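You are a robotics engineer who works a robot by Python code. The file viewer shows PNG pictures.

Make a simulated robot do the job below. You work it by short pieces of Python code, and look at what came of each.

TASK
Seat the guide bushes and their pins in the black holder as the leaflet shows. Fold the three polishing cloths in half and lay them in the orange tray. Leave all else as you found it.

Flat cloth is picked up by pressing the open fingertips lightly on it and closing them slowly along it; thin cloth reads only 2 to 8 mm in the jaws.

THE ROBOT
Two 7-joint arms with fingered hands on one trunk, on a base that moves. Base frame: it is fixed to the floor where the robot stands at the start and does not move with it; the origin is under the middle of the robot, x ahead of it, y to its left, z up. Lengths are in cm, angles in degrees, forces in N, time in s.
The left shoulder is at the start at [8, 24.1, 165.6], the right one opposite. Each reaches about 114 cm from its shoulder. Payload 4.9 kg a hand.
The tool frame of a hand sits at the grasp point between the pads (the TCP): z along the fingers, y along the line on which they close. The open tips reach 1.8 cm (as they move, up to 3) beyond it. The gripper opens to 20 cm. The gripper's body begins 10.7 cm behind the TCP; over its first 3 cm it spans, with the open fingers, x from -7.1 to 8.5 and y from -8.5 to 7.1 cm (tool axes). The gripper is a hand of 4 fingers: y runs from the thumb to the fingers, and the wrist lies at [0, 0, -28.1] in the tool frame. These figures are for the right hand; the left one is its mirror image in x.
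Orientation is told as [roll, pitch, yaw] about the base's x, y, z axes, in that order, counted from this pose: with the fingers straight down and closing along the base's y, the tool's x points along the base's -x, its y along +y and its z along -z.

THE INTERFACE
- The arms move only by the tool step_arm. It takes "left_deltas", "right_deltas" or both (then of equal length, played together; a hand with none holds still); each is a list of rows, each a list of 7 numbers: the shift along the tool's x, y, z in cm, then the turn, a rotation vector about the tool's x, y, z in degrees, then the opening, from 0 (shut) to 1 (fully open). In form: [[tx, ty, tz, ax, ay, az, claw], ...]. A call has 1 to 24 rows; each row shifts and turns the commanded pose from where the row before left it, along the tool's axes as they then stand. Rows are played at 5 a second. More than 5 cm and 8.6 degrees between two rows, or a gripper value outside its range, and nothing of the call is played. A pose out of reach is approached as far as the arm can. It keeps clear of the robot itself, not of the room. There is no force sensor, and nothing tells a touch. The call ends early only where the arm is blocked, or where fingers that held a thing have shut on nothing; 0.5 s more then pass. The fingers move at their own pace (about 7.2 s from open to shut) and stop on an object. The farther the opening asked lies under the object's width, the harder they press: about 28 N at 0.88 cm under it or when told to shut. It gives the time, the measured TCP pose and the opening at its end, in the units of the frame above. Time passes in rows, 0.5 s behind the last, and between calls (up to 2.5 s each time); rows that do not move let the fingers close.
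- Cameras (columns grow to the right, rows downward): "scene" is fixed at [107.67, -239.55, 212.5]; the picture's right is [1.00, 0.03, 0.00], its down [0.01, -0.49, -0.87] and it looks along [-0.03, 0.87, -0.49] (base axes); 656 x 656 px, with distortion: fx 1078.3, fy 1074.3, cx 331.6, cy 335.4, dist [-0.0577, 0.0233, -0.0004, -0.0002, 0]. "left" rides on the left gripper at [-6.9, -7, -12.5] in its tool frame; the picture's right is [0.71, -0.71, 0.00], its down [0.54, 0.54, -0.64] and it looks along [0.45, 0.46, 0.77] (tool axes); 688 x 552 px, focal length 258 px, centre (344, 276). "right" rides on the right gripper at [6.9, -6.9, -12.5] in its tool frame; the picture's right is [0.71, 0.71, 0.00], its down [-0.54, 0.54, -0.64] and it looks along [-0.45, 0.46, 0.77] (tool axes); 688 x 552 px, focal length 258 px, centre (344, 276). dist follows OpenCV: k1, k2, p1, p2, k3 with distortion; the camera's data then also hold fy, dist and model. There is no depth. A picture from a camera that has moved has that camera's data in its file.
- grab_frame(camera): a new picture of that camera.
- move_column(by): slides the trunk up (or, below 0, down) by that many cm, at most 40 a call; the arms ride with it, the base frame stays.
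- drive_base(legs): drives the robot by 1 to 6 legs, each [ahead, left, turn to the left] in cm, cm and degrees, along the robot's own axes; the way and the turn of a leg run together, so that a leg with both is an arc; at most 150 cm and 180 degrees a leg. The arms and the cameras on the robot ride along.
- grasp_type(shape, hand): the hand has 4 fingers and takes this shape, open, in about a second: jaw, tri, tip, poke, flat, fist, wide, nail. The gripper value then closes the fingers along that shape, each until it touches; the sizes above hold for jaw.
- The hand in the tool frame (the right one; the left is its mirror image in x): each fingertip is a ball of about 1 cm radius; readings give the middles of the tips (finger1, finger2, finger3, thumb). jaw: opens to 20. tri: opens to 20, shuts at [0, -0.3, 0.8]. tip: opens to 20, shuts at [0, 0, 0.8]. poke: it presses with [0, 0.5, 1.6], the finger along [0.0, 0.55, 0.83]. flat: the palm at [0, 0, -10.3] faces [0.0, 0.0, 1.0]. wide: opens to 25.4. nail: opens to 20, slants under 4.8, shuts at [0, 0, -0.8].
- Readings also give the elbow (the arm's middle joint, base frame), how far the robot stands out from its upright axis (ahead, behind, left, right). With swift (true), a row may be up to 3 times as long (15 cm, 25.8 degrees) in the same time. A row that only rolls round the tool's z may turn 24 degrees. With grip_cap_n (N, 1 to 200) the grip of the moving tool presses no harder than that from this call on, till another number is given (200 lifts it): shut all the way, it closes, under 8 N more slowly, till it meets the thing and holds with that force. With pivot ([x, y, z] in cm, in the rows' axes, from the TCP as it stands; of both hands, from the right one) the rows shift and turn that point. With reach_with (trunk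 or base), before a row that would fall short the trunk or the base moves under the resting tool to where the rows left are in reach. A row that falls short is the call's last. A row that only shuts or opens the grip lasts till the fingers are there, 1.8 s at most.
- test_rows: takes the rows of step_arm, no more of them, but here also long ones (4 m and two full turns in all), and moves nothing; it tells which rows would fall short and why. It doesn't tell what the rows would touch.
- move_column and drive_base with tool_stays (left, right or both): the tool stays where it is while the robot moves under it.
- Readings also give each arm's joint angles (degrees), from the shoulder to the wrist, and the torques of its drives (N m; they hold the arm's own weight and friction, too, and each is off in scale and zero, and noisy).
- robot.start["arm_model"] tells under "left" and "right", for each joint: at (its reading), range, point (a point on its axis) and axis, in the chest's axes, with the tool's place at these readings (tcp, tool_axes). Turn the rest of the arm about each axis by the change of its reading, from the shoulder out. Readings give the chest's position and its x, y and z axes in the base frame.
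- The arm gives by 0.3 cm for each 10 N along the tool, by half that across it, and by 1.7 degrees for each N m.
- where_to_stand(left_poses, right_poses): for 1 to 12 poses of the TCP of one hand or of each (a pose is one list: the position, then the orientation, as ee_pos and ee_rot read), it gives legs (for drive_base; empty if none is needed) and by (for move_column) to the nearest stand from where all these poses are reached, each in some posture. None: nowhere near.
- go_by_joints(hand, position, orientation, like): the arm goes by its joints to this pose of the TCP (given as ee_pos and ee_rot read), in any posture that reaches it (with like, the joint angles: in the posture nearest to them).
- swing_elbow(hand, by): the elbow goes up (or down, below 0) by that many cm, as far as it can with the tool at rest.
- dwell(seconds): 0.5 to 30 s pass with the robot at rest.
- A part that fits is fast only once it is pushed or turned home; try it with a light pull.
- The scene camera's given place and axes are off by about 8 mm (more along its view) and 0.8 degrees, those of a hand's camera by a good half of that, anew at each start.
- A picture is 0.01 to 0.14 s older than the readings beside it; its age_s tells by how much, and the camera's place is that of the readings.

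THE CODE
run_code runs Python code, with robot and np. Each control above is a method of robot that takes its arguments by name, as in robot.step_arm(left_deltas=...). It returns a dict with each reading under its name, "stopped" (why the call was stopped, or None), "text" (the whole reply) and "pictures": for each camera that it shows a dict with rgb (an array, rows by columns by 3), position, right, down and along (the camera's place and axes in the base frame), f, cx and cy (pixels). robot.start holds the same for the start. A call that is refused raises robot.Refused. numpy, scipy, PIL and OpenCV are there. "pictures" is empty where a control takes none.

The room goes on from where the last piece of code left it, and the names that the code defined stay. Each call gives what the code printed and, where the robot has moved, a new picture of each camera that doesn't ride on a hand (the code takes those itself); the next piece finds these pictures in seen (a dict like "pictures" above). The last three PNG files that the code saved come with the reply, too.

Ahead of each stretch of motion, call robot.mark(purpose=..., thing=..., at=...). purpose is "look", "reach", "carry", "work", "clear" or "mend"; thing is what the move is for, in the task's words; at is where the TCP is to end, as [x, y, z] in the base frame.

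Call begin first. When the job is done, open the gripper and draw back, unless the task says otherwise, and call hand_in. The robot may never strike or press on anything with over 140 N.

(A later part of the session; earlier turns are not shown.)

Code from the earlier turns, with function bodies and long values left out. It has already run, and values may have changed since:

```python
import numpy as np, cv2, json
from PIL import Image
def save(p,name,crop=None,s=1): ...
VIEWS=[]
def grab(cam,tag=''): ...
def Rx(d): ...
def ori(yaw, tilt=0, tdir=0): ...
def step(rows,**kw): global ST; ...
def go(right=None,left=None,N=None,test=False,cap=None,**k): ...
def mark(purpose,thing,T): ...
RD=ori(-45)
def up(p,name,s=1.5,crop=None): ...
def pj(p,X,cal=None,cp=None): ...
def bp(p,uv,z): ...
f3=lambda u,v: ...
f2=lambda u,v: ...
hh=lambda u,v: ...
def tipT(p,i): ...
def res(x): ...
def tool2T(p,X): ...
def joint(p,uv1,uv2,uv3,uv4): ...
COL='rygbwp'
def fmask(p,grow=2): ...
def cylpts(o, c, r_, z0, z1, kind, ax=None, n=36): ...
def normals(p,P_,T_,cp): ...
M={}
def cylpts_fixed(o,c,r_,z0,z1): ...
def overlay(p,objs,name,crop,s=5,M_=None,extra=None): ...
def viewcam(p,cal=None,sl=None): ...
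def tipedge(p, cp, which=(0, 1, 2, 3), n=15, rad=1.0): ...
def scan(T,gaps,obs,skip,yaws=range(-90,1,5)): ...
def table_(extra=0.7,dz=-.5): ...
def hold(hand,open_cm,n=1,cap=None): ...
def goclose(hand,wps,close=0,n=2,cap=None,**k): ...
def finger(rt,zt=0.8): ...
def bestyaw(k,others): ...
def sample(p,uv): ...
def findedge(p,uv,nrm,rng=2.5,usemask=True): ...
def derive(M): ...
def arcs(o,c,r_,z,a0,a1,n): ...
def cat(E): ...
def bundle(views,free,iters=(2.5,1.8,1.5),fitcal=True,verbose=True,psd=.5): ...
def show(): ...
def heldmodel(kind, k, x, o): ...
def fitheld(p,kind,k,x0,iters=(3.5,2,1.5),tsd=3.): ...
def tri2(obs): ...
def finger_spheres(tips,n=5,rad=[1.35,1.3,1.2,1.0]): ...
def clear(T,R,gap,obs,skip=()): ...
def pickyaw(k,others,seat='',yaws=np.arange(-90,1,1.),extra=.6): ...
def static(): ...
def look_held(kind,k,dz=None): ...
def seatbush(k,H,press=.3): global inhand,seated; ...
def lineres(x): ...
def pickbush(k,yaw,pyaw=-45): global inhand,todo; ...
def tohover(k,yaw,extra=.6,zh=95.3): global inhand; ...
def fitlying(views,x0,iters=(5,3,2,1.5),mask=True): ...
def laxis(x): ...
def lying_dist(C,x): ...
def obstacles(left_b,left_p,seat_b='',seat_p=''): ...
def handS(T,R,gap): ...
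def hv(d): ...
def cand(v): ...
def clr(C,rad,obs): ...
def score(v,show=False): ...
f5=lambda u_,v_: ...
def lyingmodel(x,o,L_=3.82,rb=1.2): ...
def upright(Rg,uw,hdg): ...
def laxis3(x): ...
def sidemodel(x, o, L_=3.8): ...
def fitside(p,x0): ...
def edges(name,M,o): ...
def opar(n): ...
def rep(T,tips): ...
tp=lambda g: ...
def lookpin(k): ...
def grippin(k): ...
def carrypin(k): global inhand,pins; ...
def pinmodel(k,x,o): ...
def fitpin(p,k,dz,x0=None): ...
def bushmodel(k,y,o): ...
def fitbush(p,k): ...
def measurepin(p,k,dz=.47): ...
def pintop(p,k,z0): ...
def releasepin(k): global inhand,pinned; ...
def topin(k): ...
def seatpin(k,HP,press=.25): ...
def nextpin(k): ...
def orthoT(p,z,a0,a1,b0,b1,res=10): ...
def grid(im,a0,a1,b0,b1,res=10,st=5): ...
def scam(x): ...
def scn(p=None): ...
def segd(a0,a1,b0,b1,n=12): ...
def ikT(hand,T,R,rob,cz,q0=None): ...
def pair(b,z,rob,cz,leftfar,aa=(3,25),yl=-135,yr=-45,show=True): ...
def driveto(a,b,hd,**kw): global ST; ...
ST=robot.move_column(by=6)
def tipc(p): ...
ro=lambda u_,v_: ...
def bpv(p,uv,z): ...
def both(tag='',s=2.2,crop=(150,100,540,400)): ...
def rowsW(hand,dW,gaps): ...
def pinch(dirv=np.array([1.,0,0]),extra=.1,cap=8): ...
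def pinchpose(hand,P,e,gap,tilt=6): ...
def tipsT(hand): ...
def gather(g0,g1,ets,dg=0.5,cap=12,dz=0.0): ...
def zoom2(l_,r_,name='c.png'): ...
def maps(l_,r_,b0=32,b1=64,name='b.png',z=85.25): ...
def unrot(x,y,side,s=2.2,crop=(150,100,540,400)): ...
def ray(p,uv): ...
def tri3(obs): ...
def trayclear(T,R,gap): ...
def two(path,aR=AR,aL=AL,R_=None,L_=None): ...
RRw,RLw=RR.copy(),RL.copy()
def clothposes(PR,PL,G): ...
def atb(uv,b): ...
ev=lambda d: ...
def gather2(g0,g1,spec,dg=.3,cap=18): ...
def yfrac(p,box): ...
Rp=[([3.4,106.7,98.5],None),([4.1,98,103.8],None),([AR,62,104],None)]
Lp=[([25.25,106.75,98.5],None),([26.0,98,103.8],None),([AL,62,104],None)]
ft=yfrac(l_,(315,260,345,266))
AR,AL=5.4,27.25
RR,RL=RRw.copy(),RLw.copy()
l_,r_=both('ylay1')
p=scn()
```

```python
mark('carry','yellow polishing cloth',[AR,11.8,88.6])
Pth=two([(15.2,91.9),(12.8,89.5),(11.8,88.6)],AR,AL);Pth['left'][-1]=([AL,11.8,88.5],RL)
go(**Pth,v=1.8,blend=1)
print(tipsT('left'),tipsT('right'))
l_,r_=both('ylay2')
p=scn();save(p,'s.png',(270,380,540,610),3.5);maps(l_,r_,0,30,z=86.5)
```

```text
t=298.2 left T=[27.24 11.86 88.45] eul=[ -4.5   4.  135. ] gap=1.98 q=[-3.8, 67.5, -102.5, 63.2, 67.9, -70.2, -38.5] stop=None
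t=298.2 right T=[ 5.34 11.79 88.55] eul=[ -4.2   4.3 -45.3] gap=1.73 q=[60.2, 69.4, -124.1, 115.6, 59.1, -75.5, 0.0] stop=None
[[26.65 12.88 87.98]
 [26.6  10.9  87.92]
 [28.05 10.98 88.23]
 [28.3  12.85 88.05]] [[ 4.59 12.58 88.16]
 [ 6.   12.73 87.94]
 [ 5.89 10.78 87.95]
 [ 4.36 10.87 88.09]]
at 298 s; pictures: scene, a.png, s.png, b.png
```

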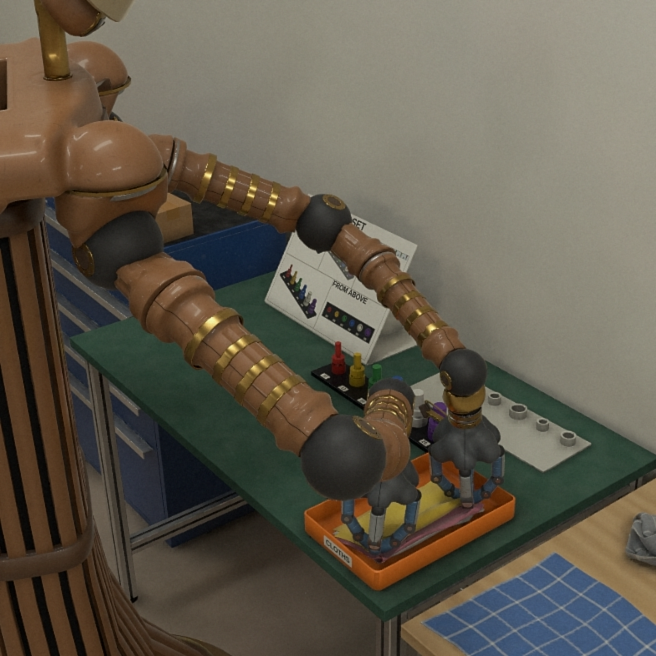

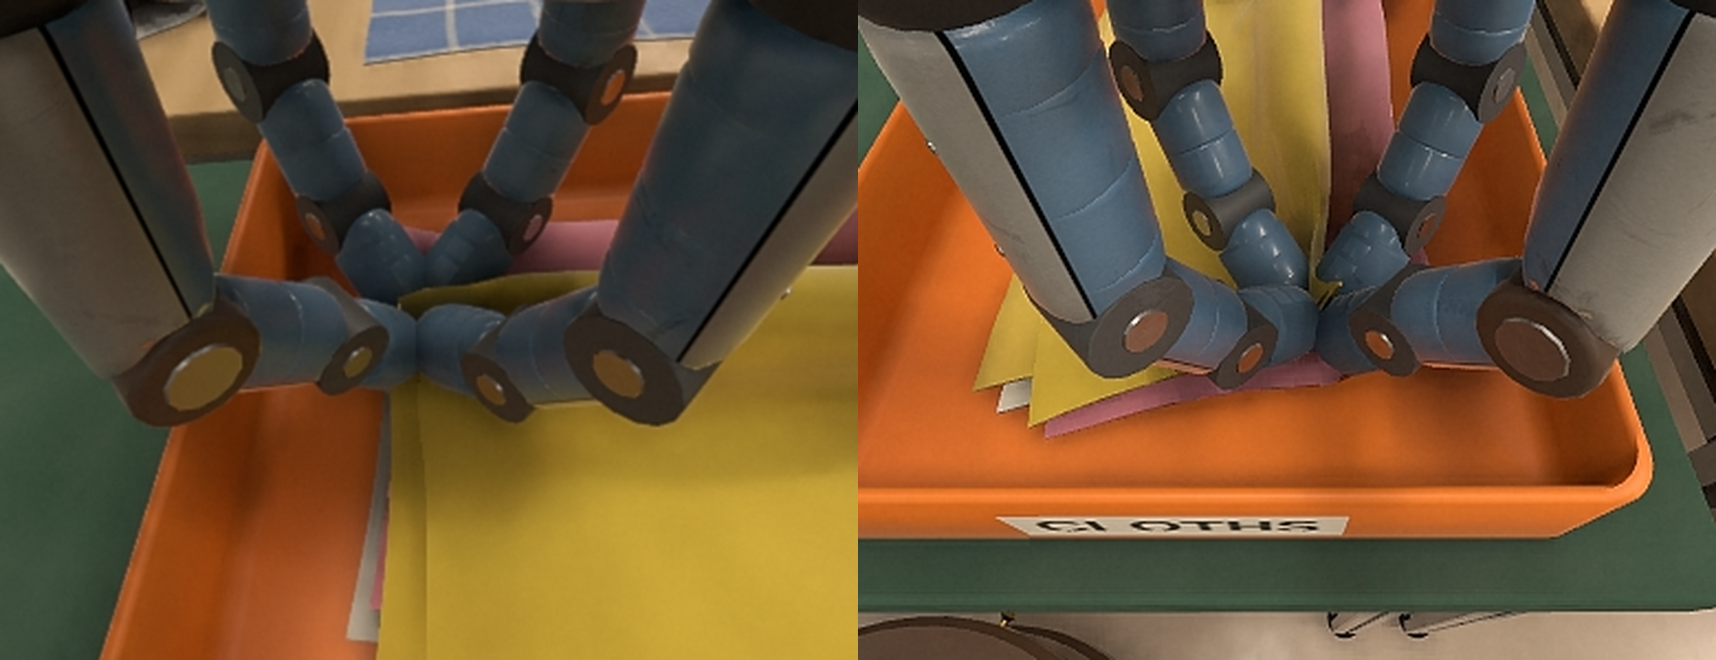

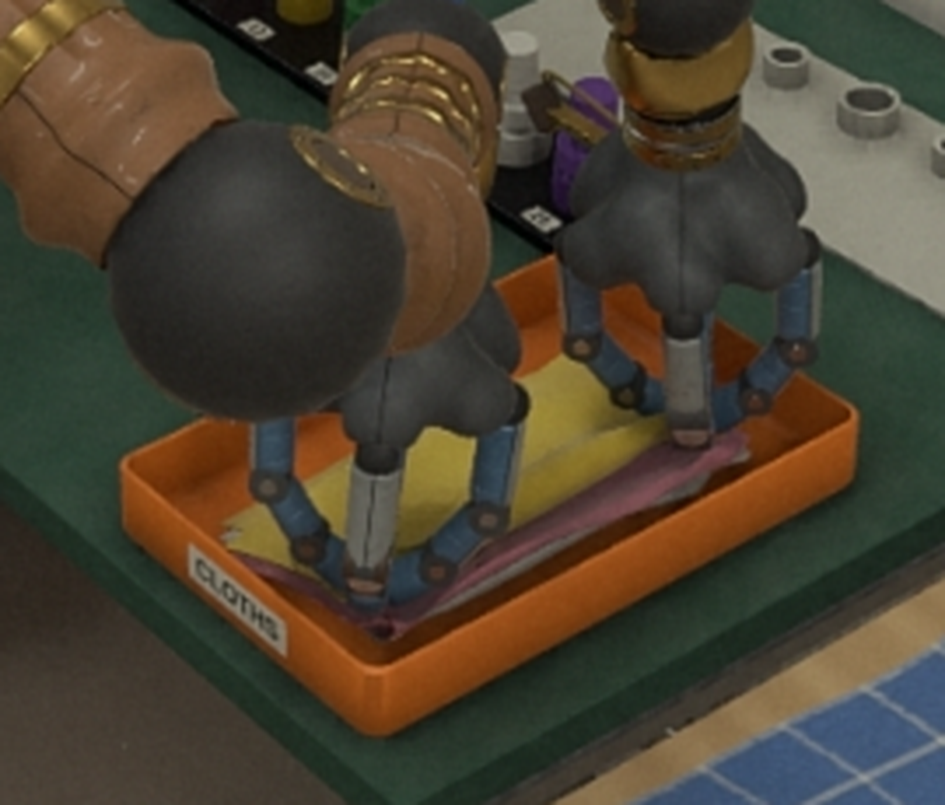

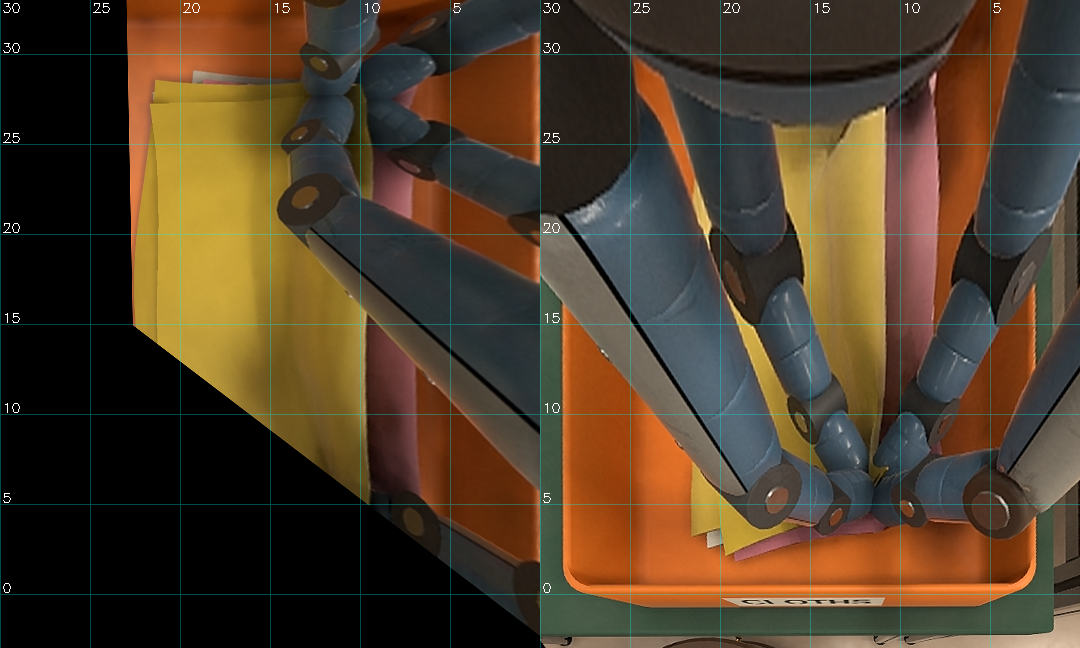

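```python
mark('clear','yellow polishing cloth',[AR,15,99])
dR=[[0,0,0],[0,-.15,.15],[0,-.3,.25],[0,-.45,.35],[0,-.45,.6],[0,-.1,1.5],[0,.6,2.4],[0,1.8,2.6],[0,2.2,2.0]]
dL=[[0,0,0],[0,-.15,.2],[0,-.3,.3],[0,-.45,.4],[0,-.45,.6],[0,-.1,1.5],[0,.6,2.4],[0,1.8,2.6],[0,2.2,2.0]]
gs=[2.4,2.6,2.6,2.6,2.6,3.2,4.5,6,7.5]
step({'left':rowsW('left',dL,gs),'right':rowsW('right',dR,gs)})
l_,r_=both('rel3')
p=scn();save(p,'s.png',(270,380,540,610),3.5);maps(l_,r_,0,30,z=86.7)
```

```text
t=301.1 left T=[27.28 15.08 98.42] eul=[ -4.4   4.3 134.9] gap=7.18 q=[4.5, 74.2, -101.2, 80.1, 69.6, -77.8, -33.0] stop=None
t=301.1 right T=[ 5.34 14.98 98.43] eul=[ -4.3   4.1 -45.3] gap=7.38 q=[58.6, 74.6, -116.6, 126.4, 65.8, -82.7, 7.0] stop=None
at 301 s; pictures: scene, a.png, s.png, b.png
```

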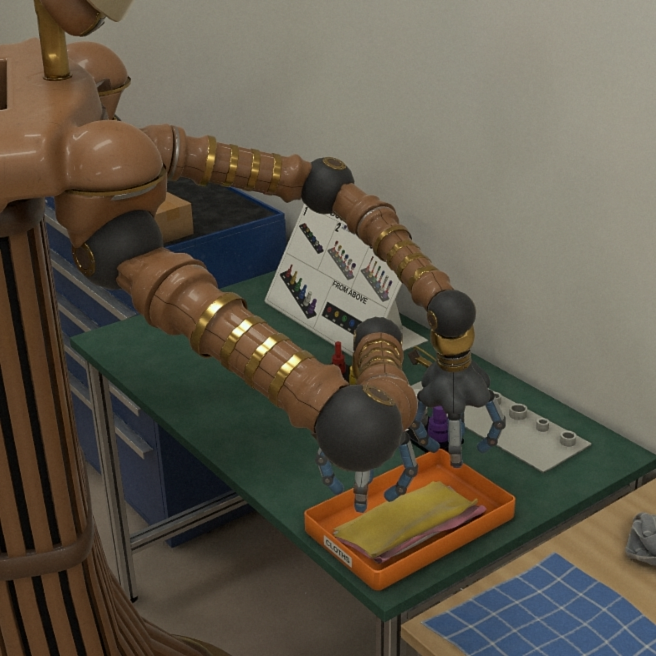

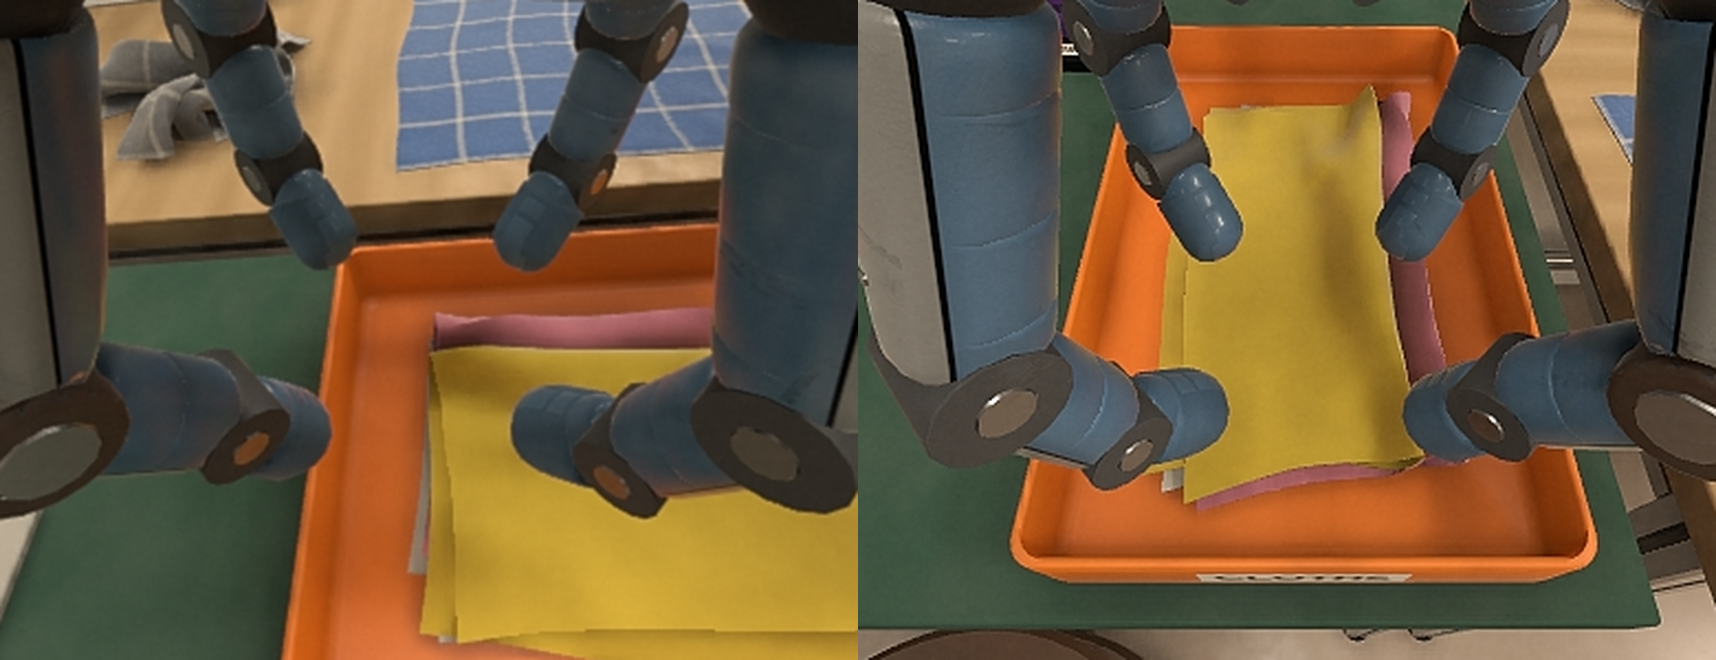

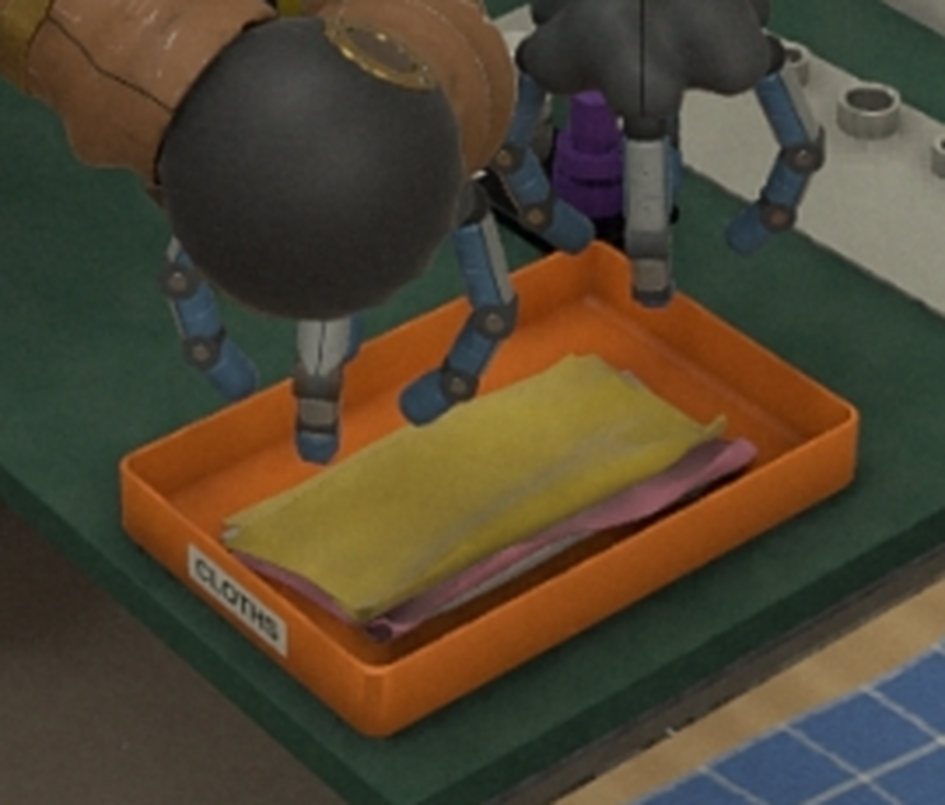

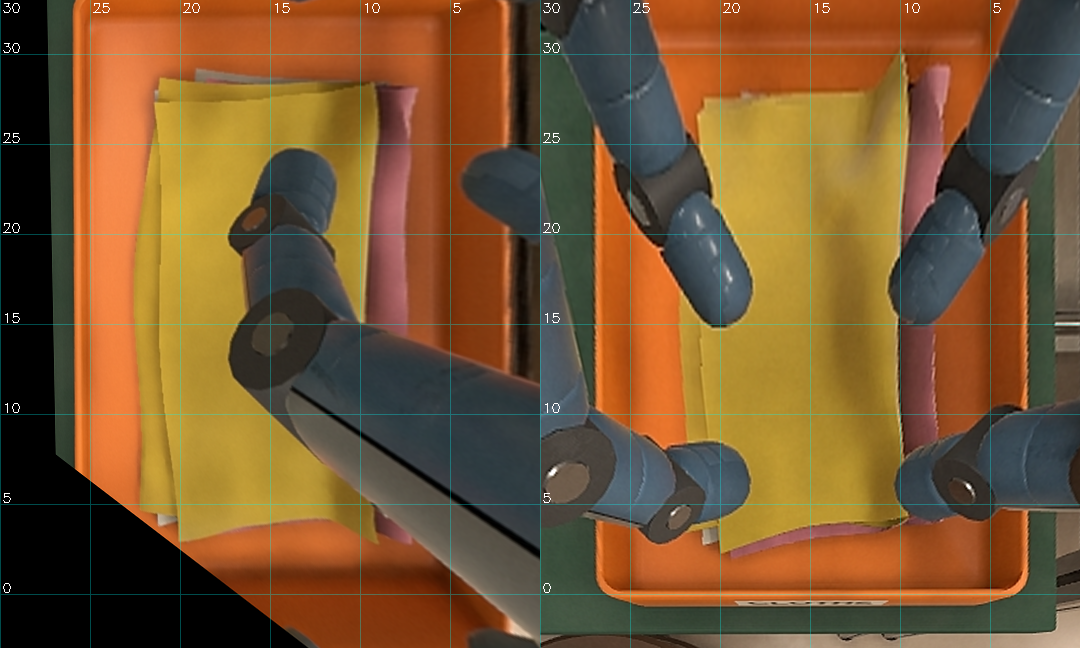

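```python
Rp=[([3,15.5,105],None,12),([-6,17,113],RD,16)]
Lp=[([26,21,106],None,12),([13,48,114],ori(-225),16)]
go(right=Rp,left=Lp,v=3.5,blend=3,test=True)
mark('clear','polishing cloths',[-6,17,113])
go(right=Rp,left=Lp,v=3.5,blend=3)
l_,r_=grab('left','end'),grab('right','end')
p=scn();save(p,'s.png',(250,300,610,610),3)
up(l_,'b.png',1.5);up(r_,'c.png',1.5)
```

```text
13 rows right hand would fall short: row 10, 11, 12, 13 (row 10: joint 4 at its end (1 is at the shoulder); short by 0.3 cm and 0.0 degrees; the last pose is in reach with the trunk moved by 15.0 cm; with reach_with the robot looks for a place from which the rows are in reach)
left fingertips at the last pose, as now bent (base frame): [[88.4, -57.2, 113.4], [92.4, -62.3, 113.4], [97.5, -58.2, 113.4], [93.5, -53.0, 113.4]]
right fingertips at the last pose, as now bent (base frame): [[92.7, -93.2, 112.2], [97.8, -89.2, 112.2], [101.9, -94.3, 112.2], [96.8, -98.4, 112.2]]
t=303.6 left T=[ 16.59  40.74 112.09] eul=[ -1.4   1.2 135. ] gap=15.98 q=[36.2, 82.7, -101.0, 131.8, 75.5, -87.7, -16.6] stop=None
t=303.6 right T=[ -2.76  16.42 110.28] eul=[ -1.3   1.9 -45.2] gap=15.78 q=[68.1, 82.1, -109.4, 147.2, 71.4, -87.2, 14.5] stop=None
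  ! right hand out of reach, approached as far as the arm can: row 10 (row 10: joint 4 at its end (1 is at the shoulder); short by 0.3 cm and 0.0 degrees)
at 304 s; pictures: scene, s.png, b.png, c.png
```

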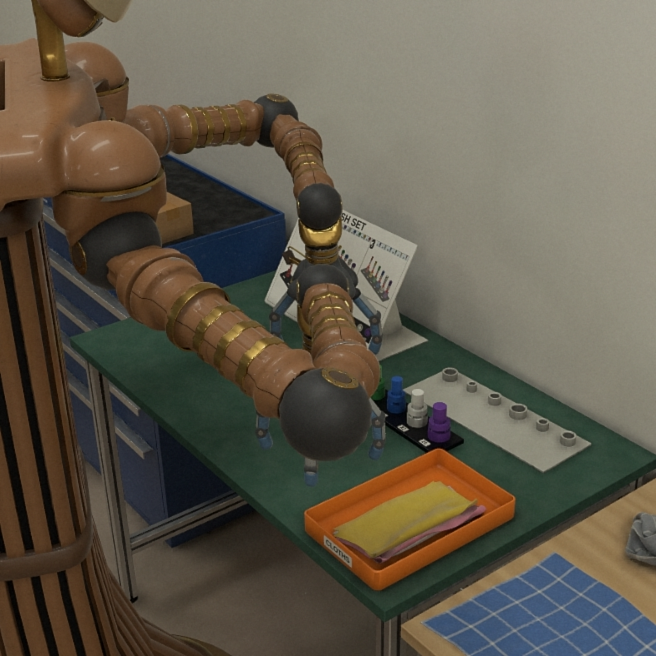

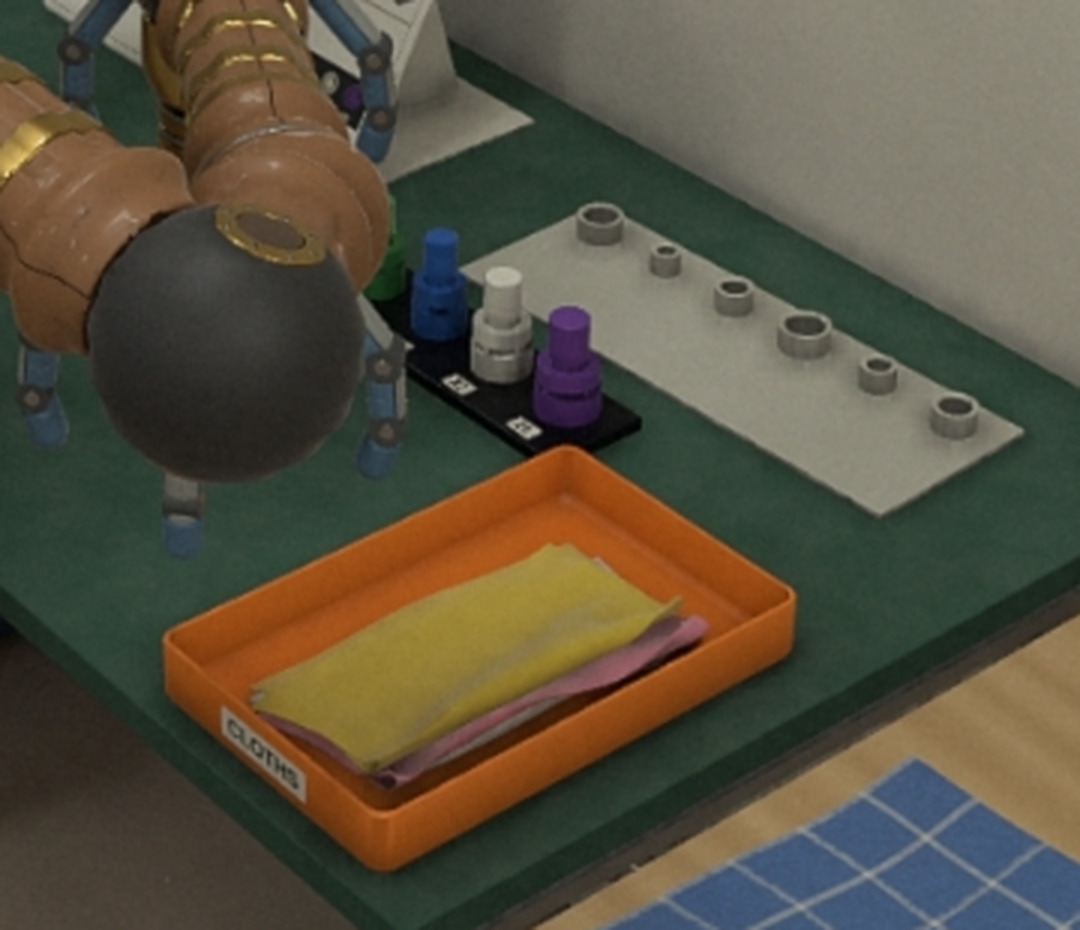

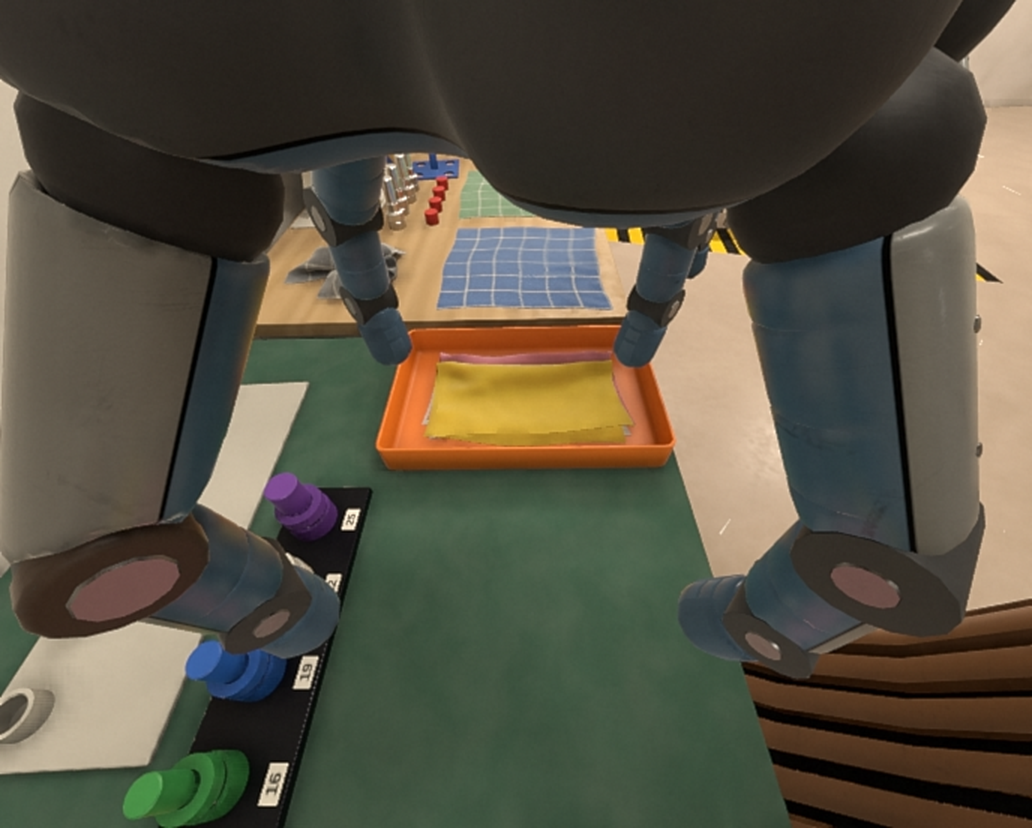

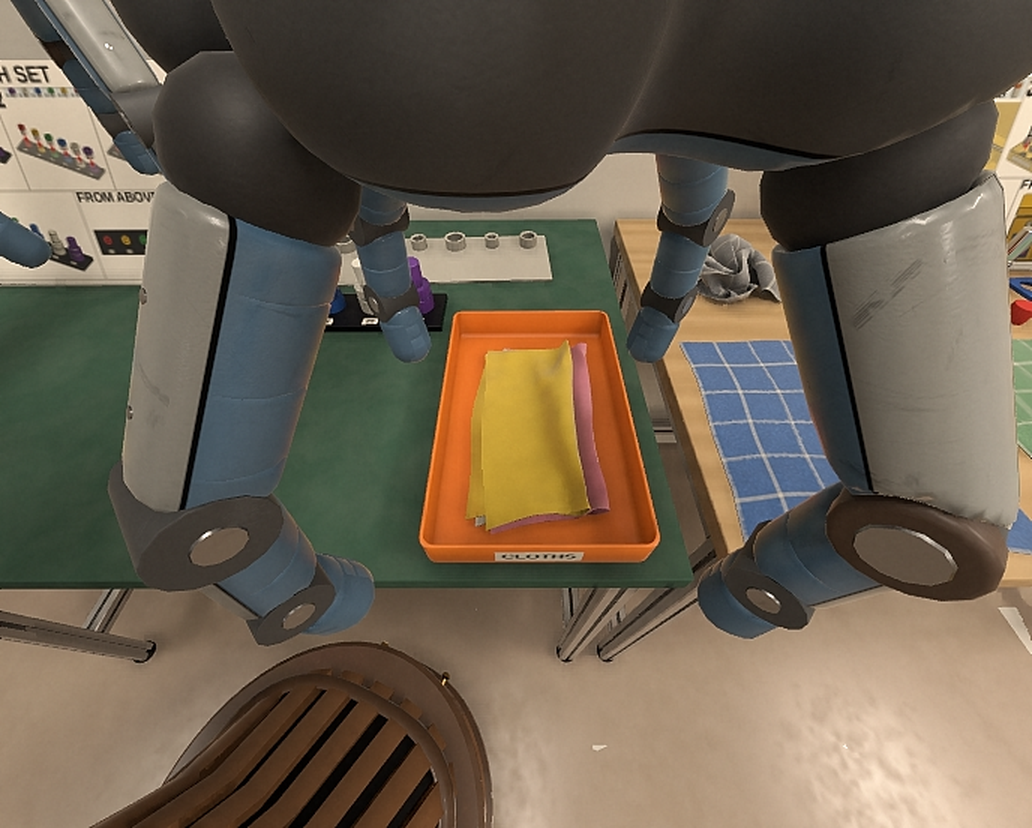

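```python
pd=[v for v in VIEWS if v['tag']=='pdown' and v['cam']=='left'][-1]
h2=[v for v in VIEWS if v['tag']=='hover2' and v['cam']=='left'][-1]
r3=[v for v in VIEWS if v['tag']=='lift3' and v['cam']=='right'][-1]
dv=[v for v in VIEWS if v['tag']=='drv' and v['cam']=='right'][-1]
def cr(p,box,s): return np.array(Image.fromarray(p['rgb']).crop(box).resize((int((box[2]-box[0])*s),int((box[3]-box[1])*s)),Image.LANCZOS).rotate(180))
save(np.hstack([cr(dv,(568,400,688,540),5),cr(dv,(255,350,375,490),5),cr(pd,(420,280,540,420),5)]),'b.png')
# the holder and the tray against where they stood before the cloths
for k in COL:
    X=np.array([M['S'+k+'a'],M['S'+k+'b'],93.5]);print(k,X,pj(l_,X,cp=viewcam(l_)).round(0))
im=l_['rgb'].copy()
for k in COL:
    for z in (93.5,):
        u=pj(l_,np.array([M['S'+k+'a'],M['S'+k+'b'],z]),cp=viewcam(l_));cv2.circle(im,(int(round(u[0])),int(round(u[1]))),2,(255,0,0),-1)
up(im,'c.png',3,(420,0,640,260))
save(grid(orthoT(r_,89.4,-4,36,0,30,18),-4,36,0,30,18),'s.png')
```

```text
r [38.52 66.46 93.5 ] [ 748. -335.]
y [38.54 59.66 93.5 ] [ 651. -115.]
g [38.56 52.86 93.5 ] [592.  20.]
b [38.58 46.06 93.5 ] [552. 111.]
w [38.6  39.26 93.5 ] [523. 177.]
p [38.62 32.46 93.5 ] [501. 227.]
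at 304 s; pictures: b.png, c.png, s.png
```

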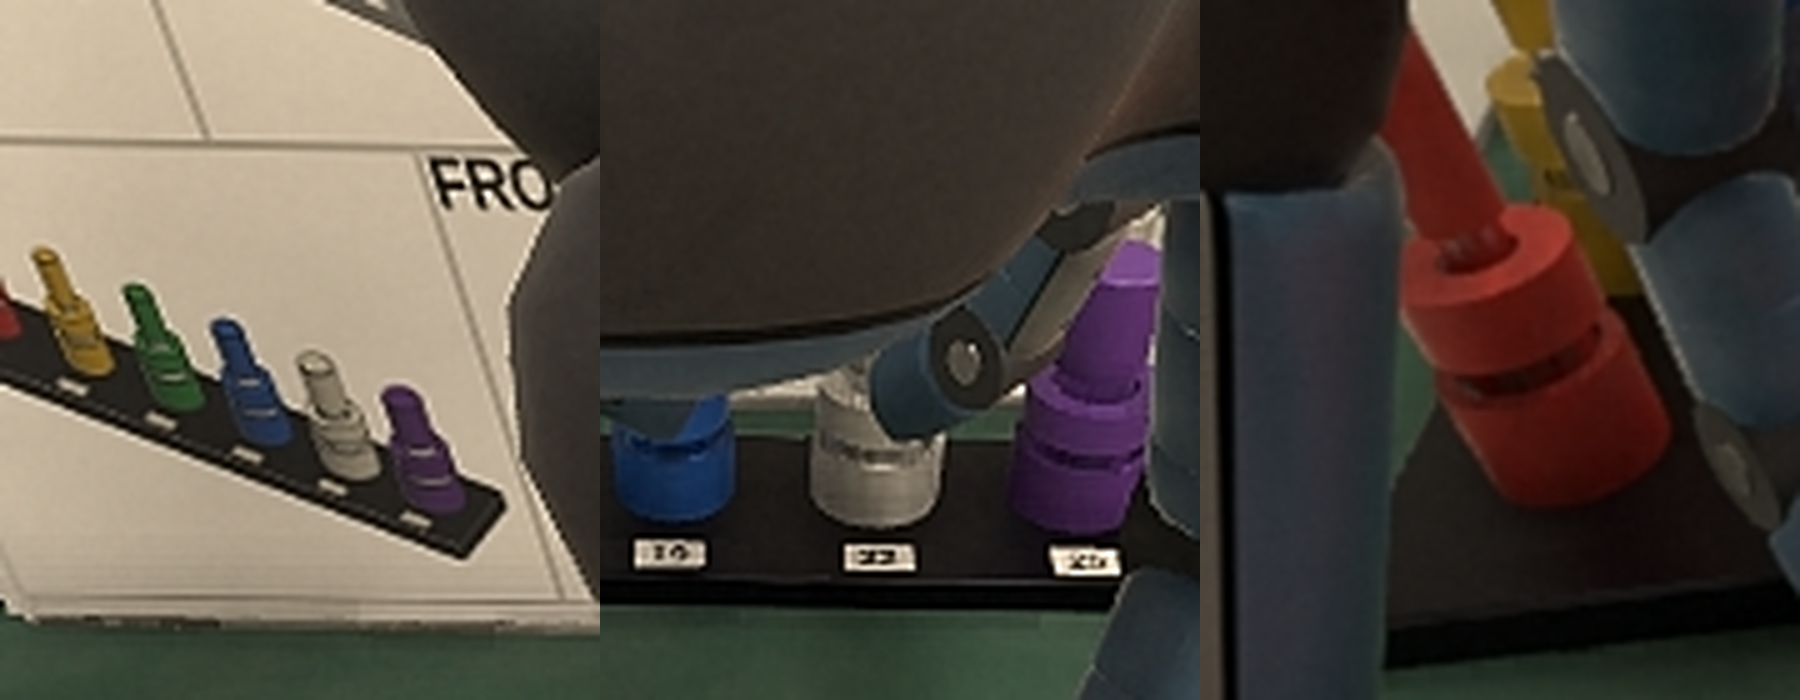

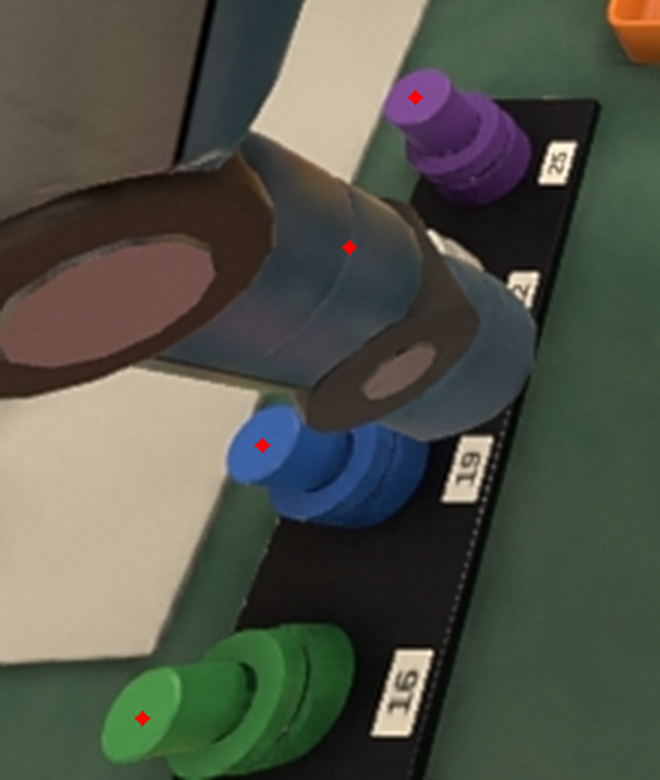

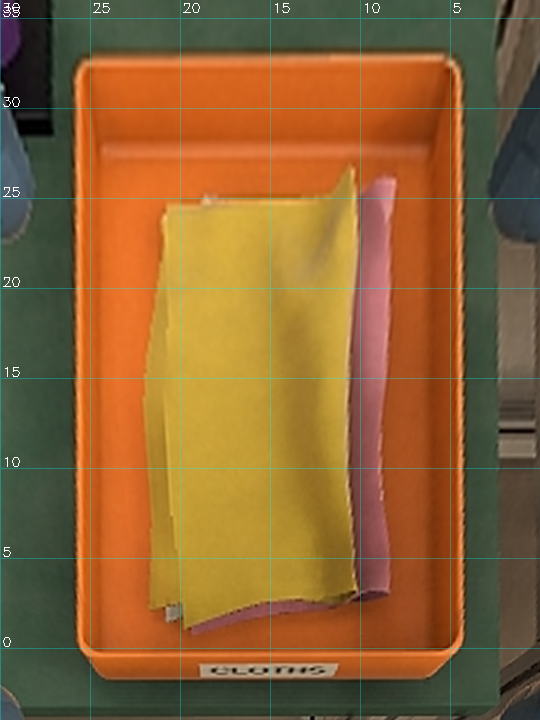

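Request:
hand_in()

```text
Handed in.
```

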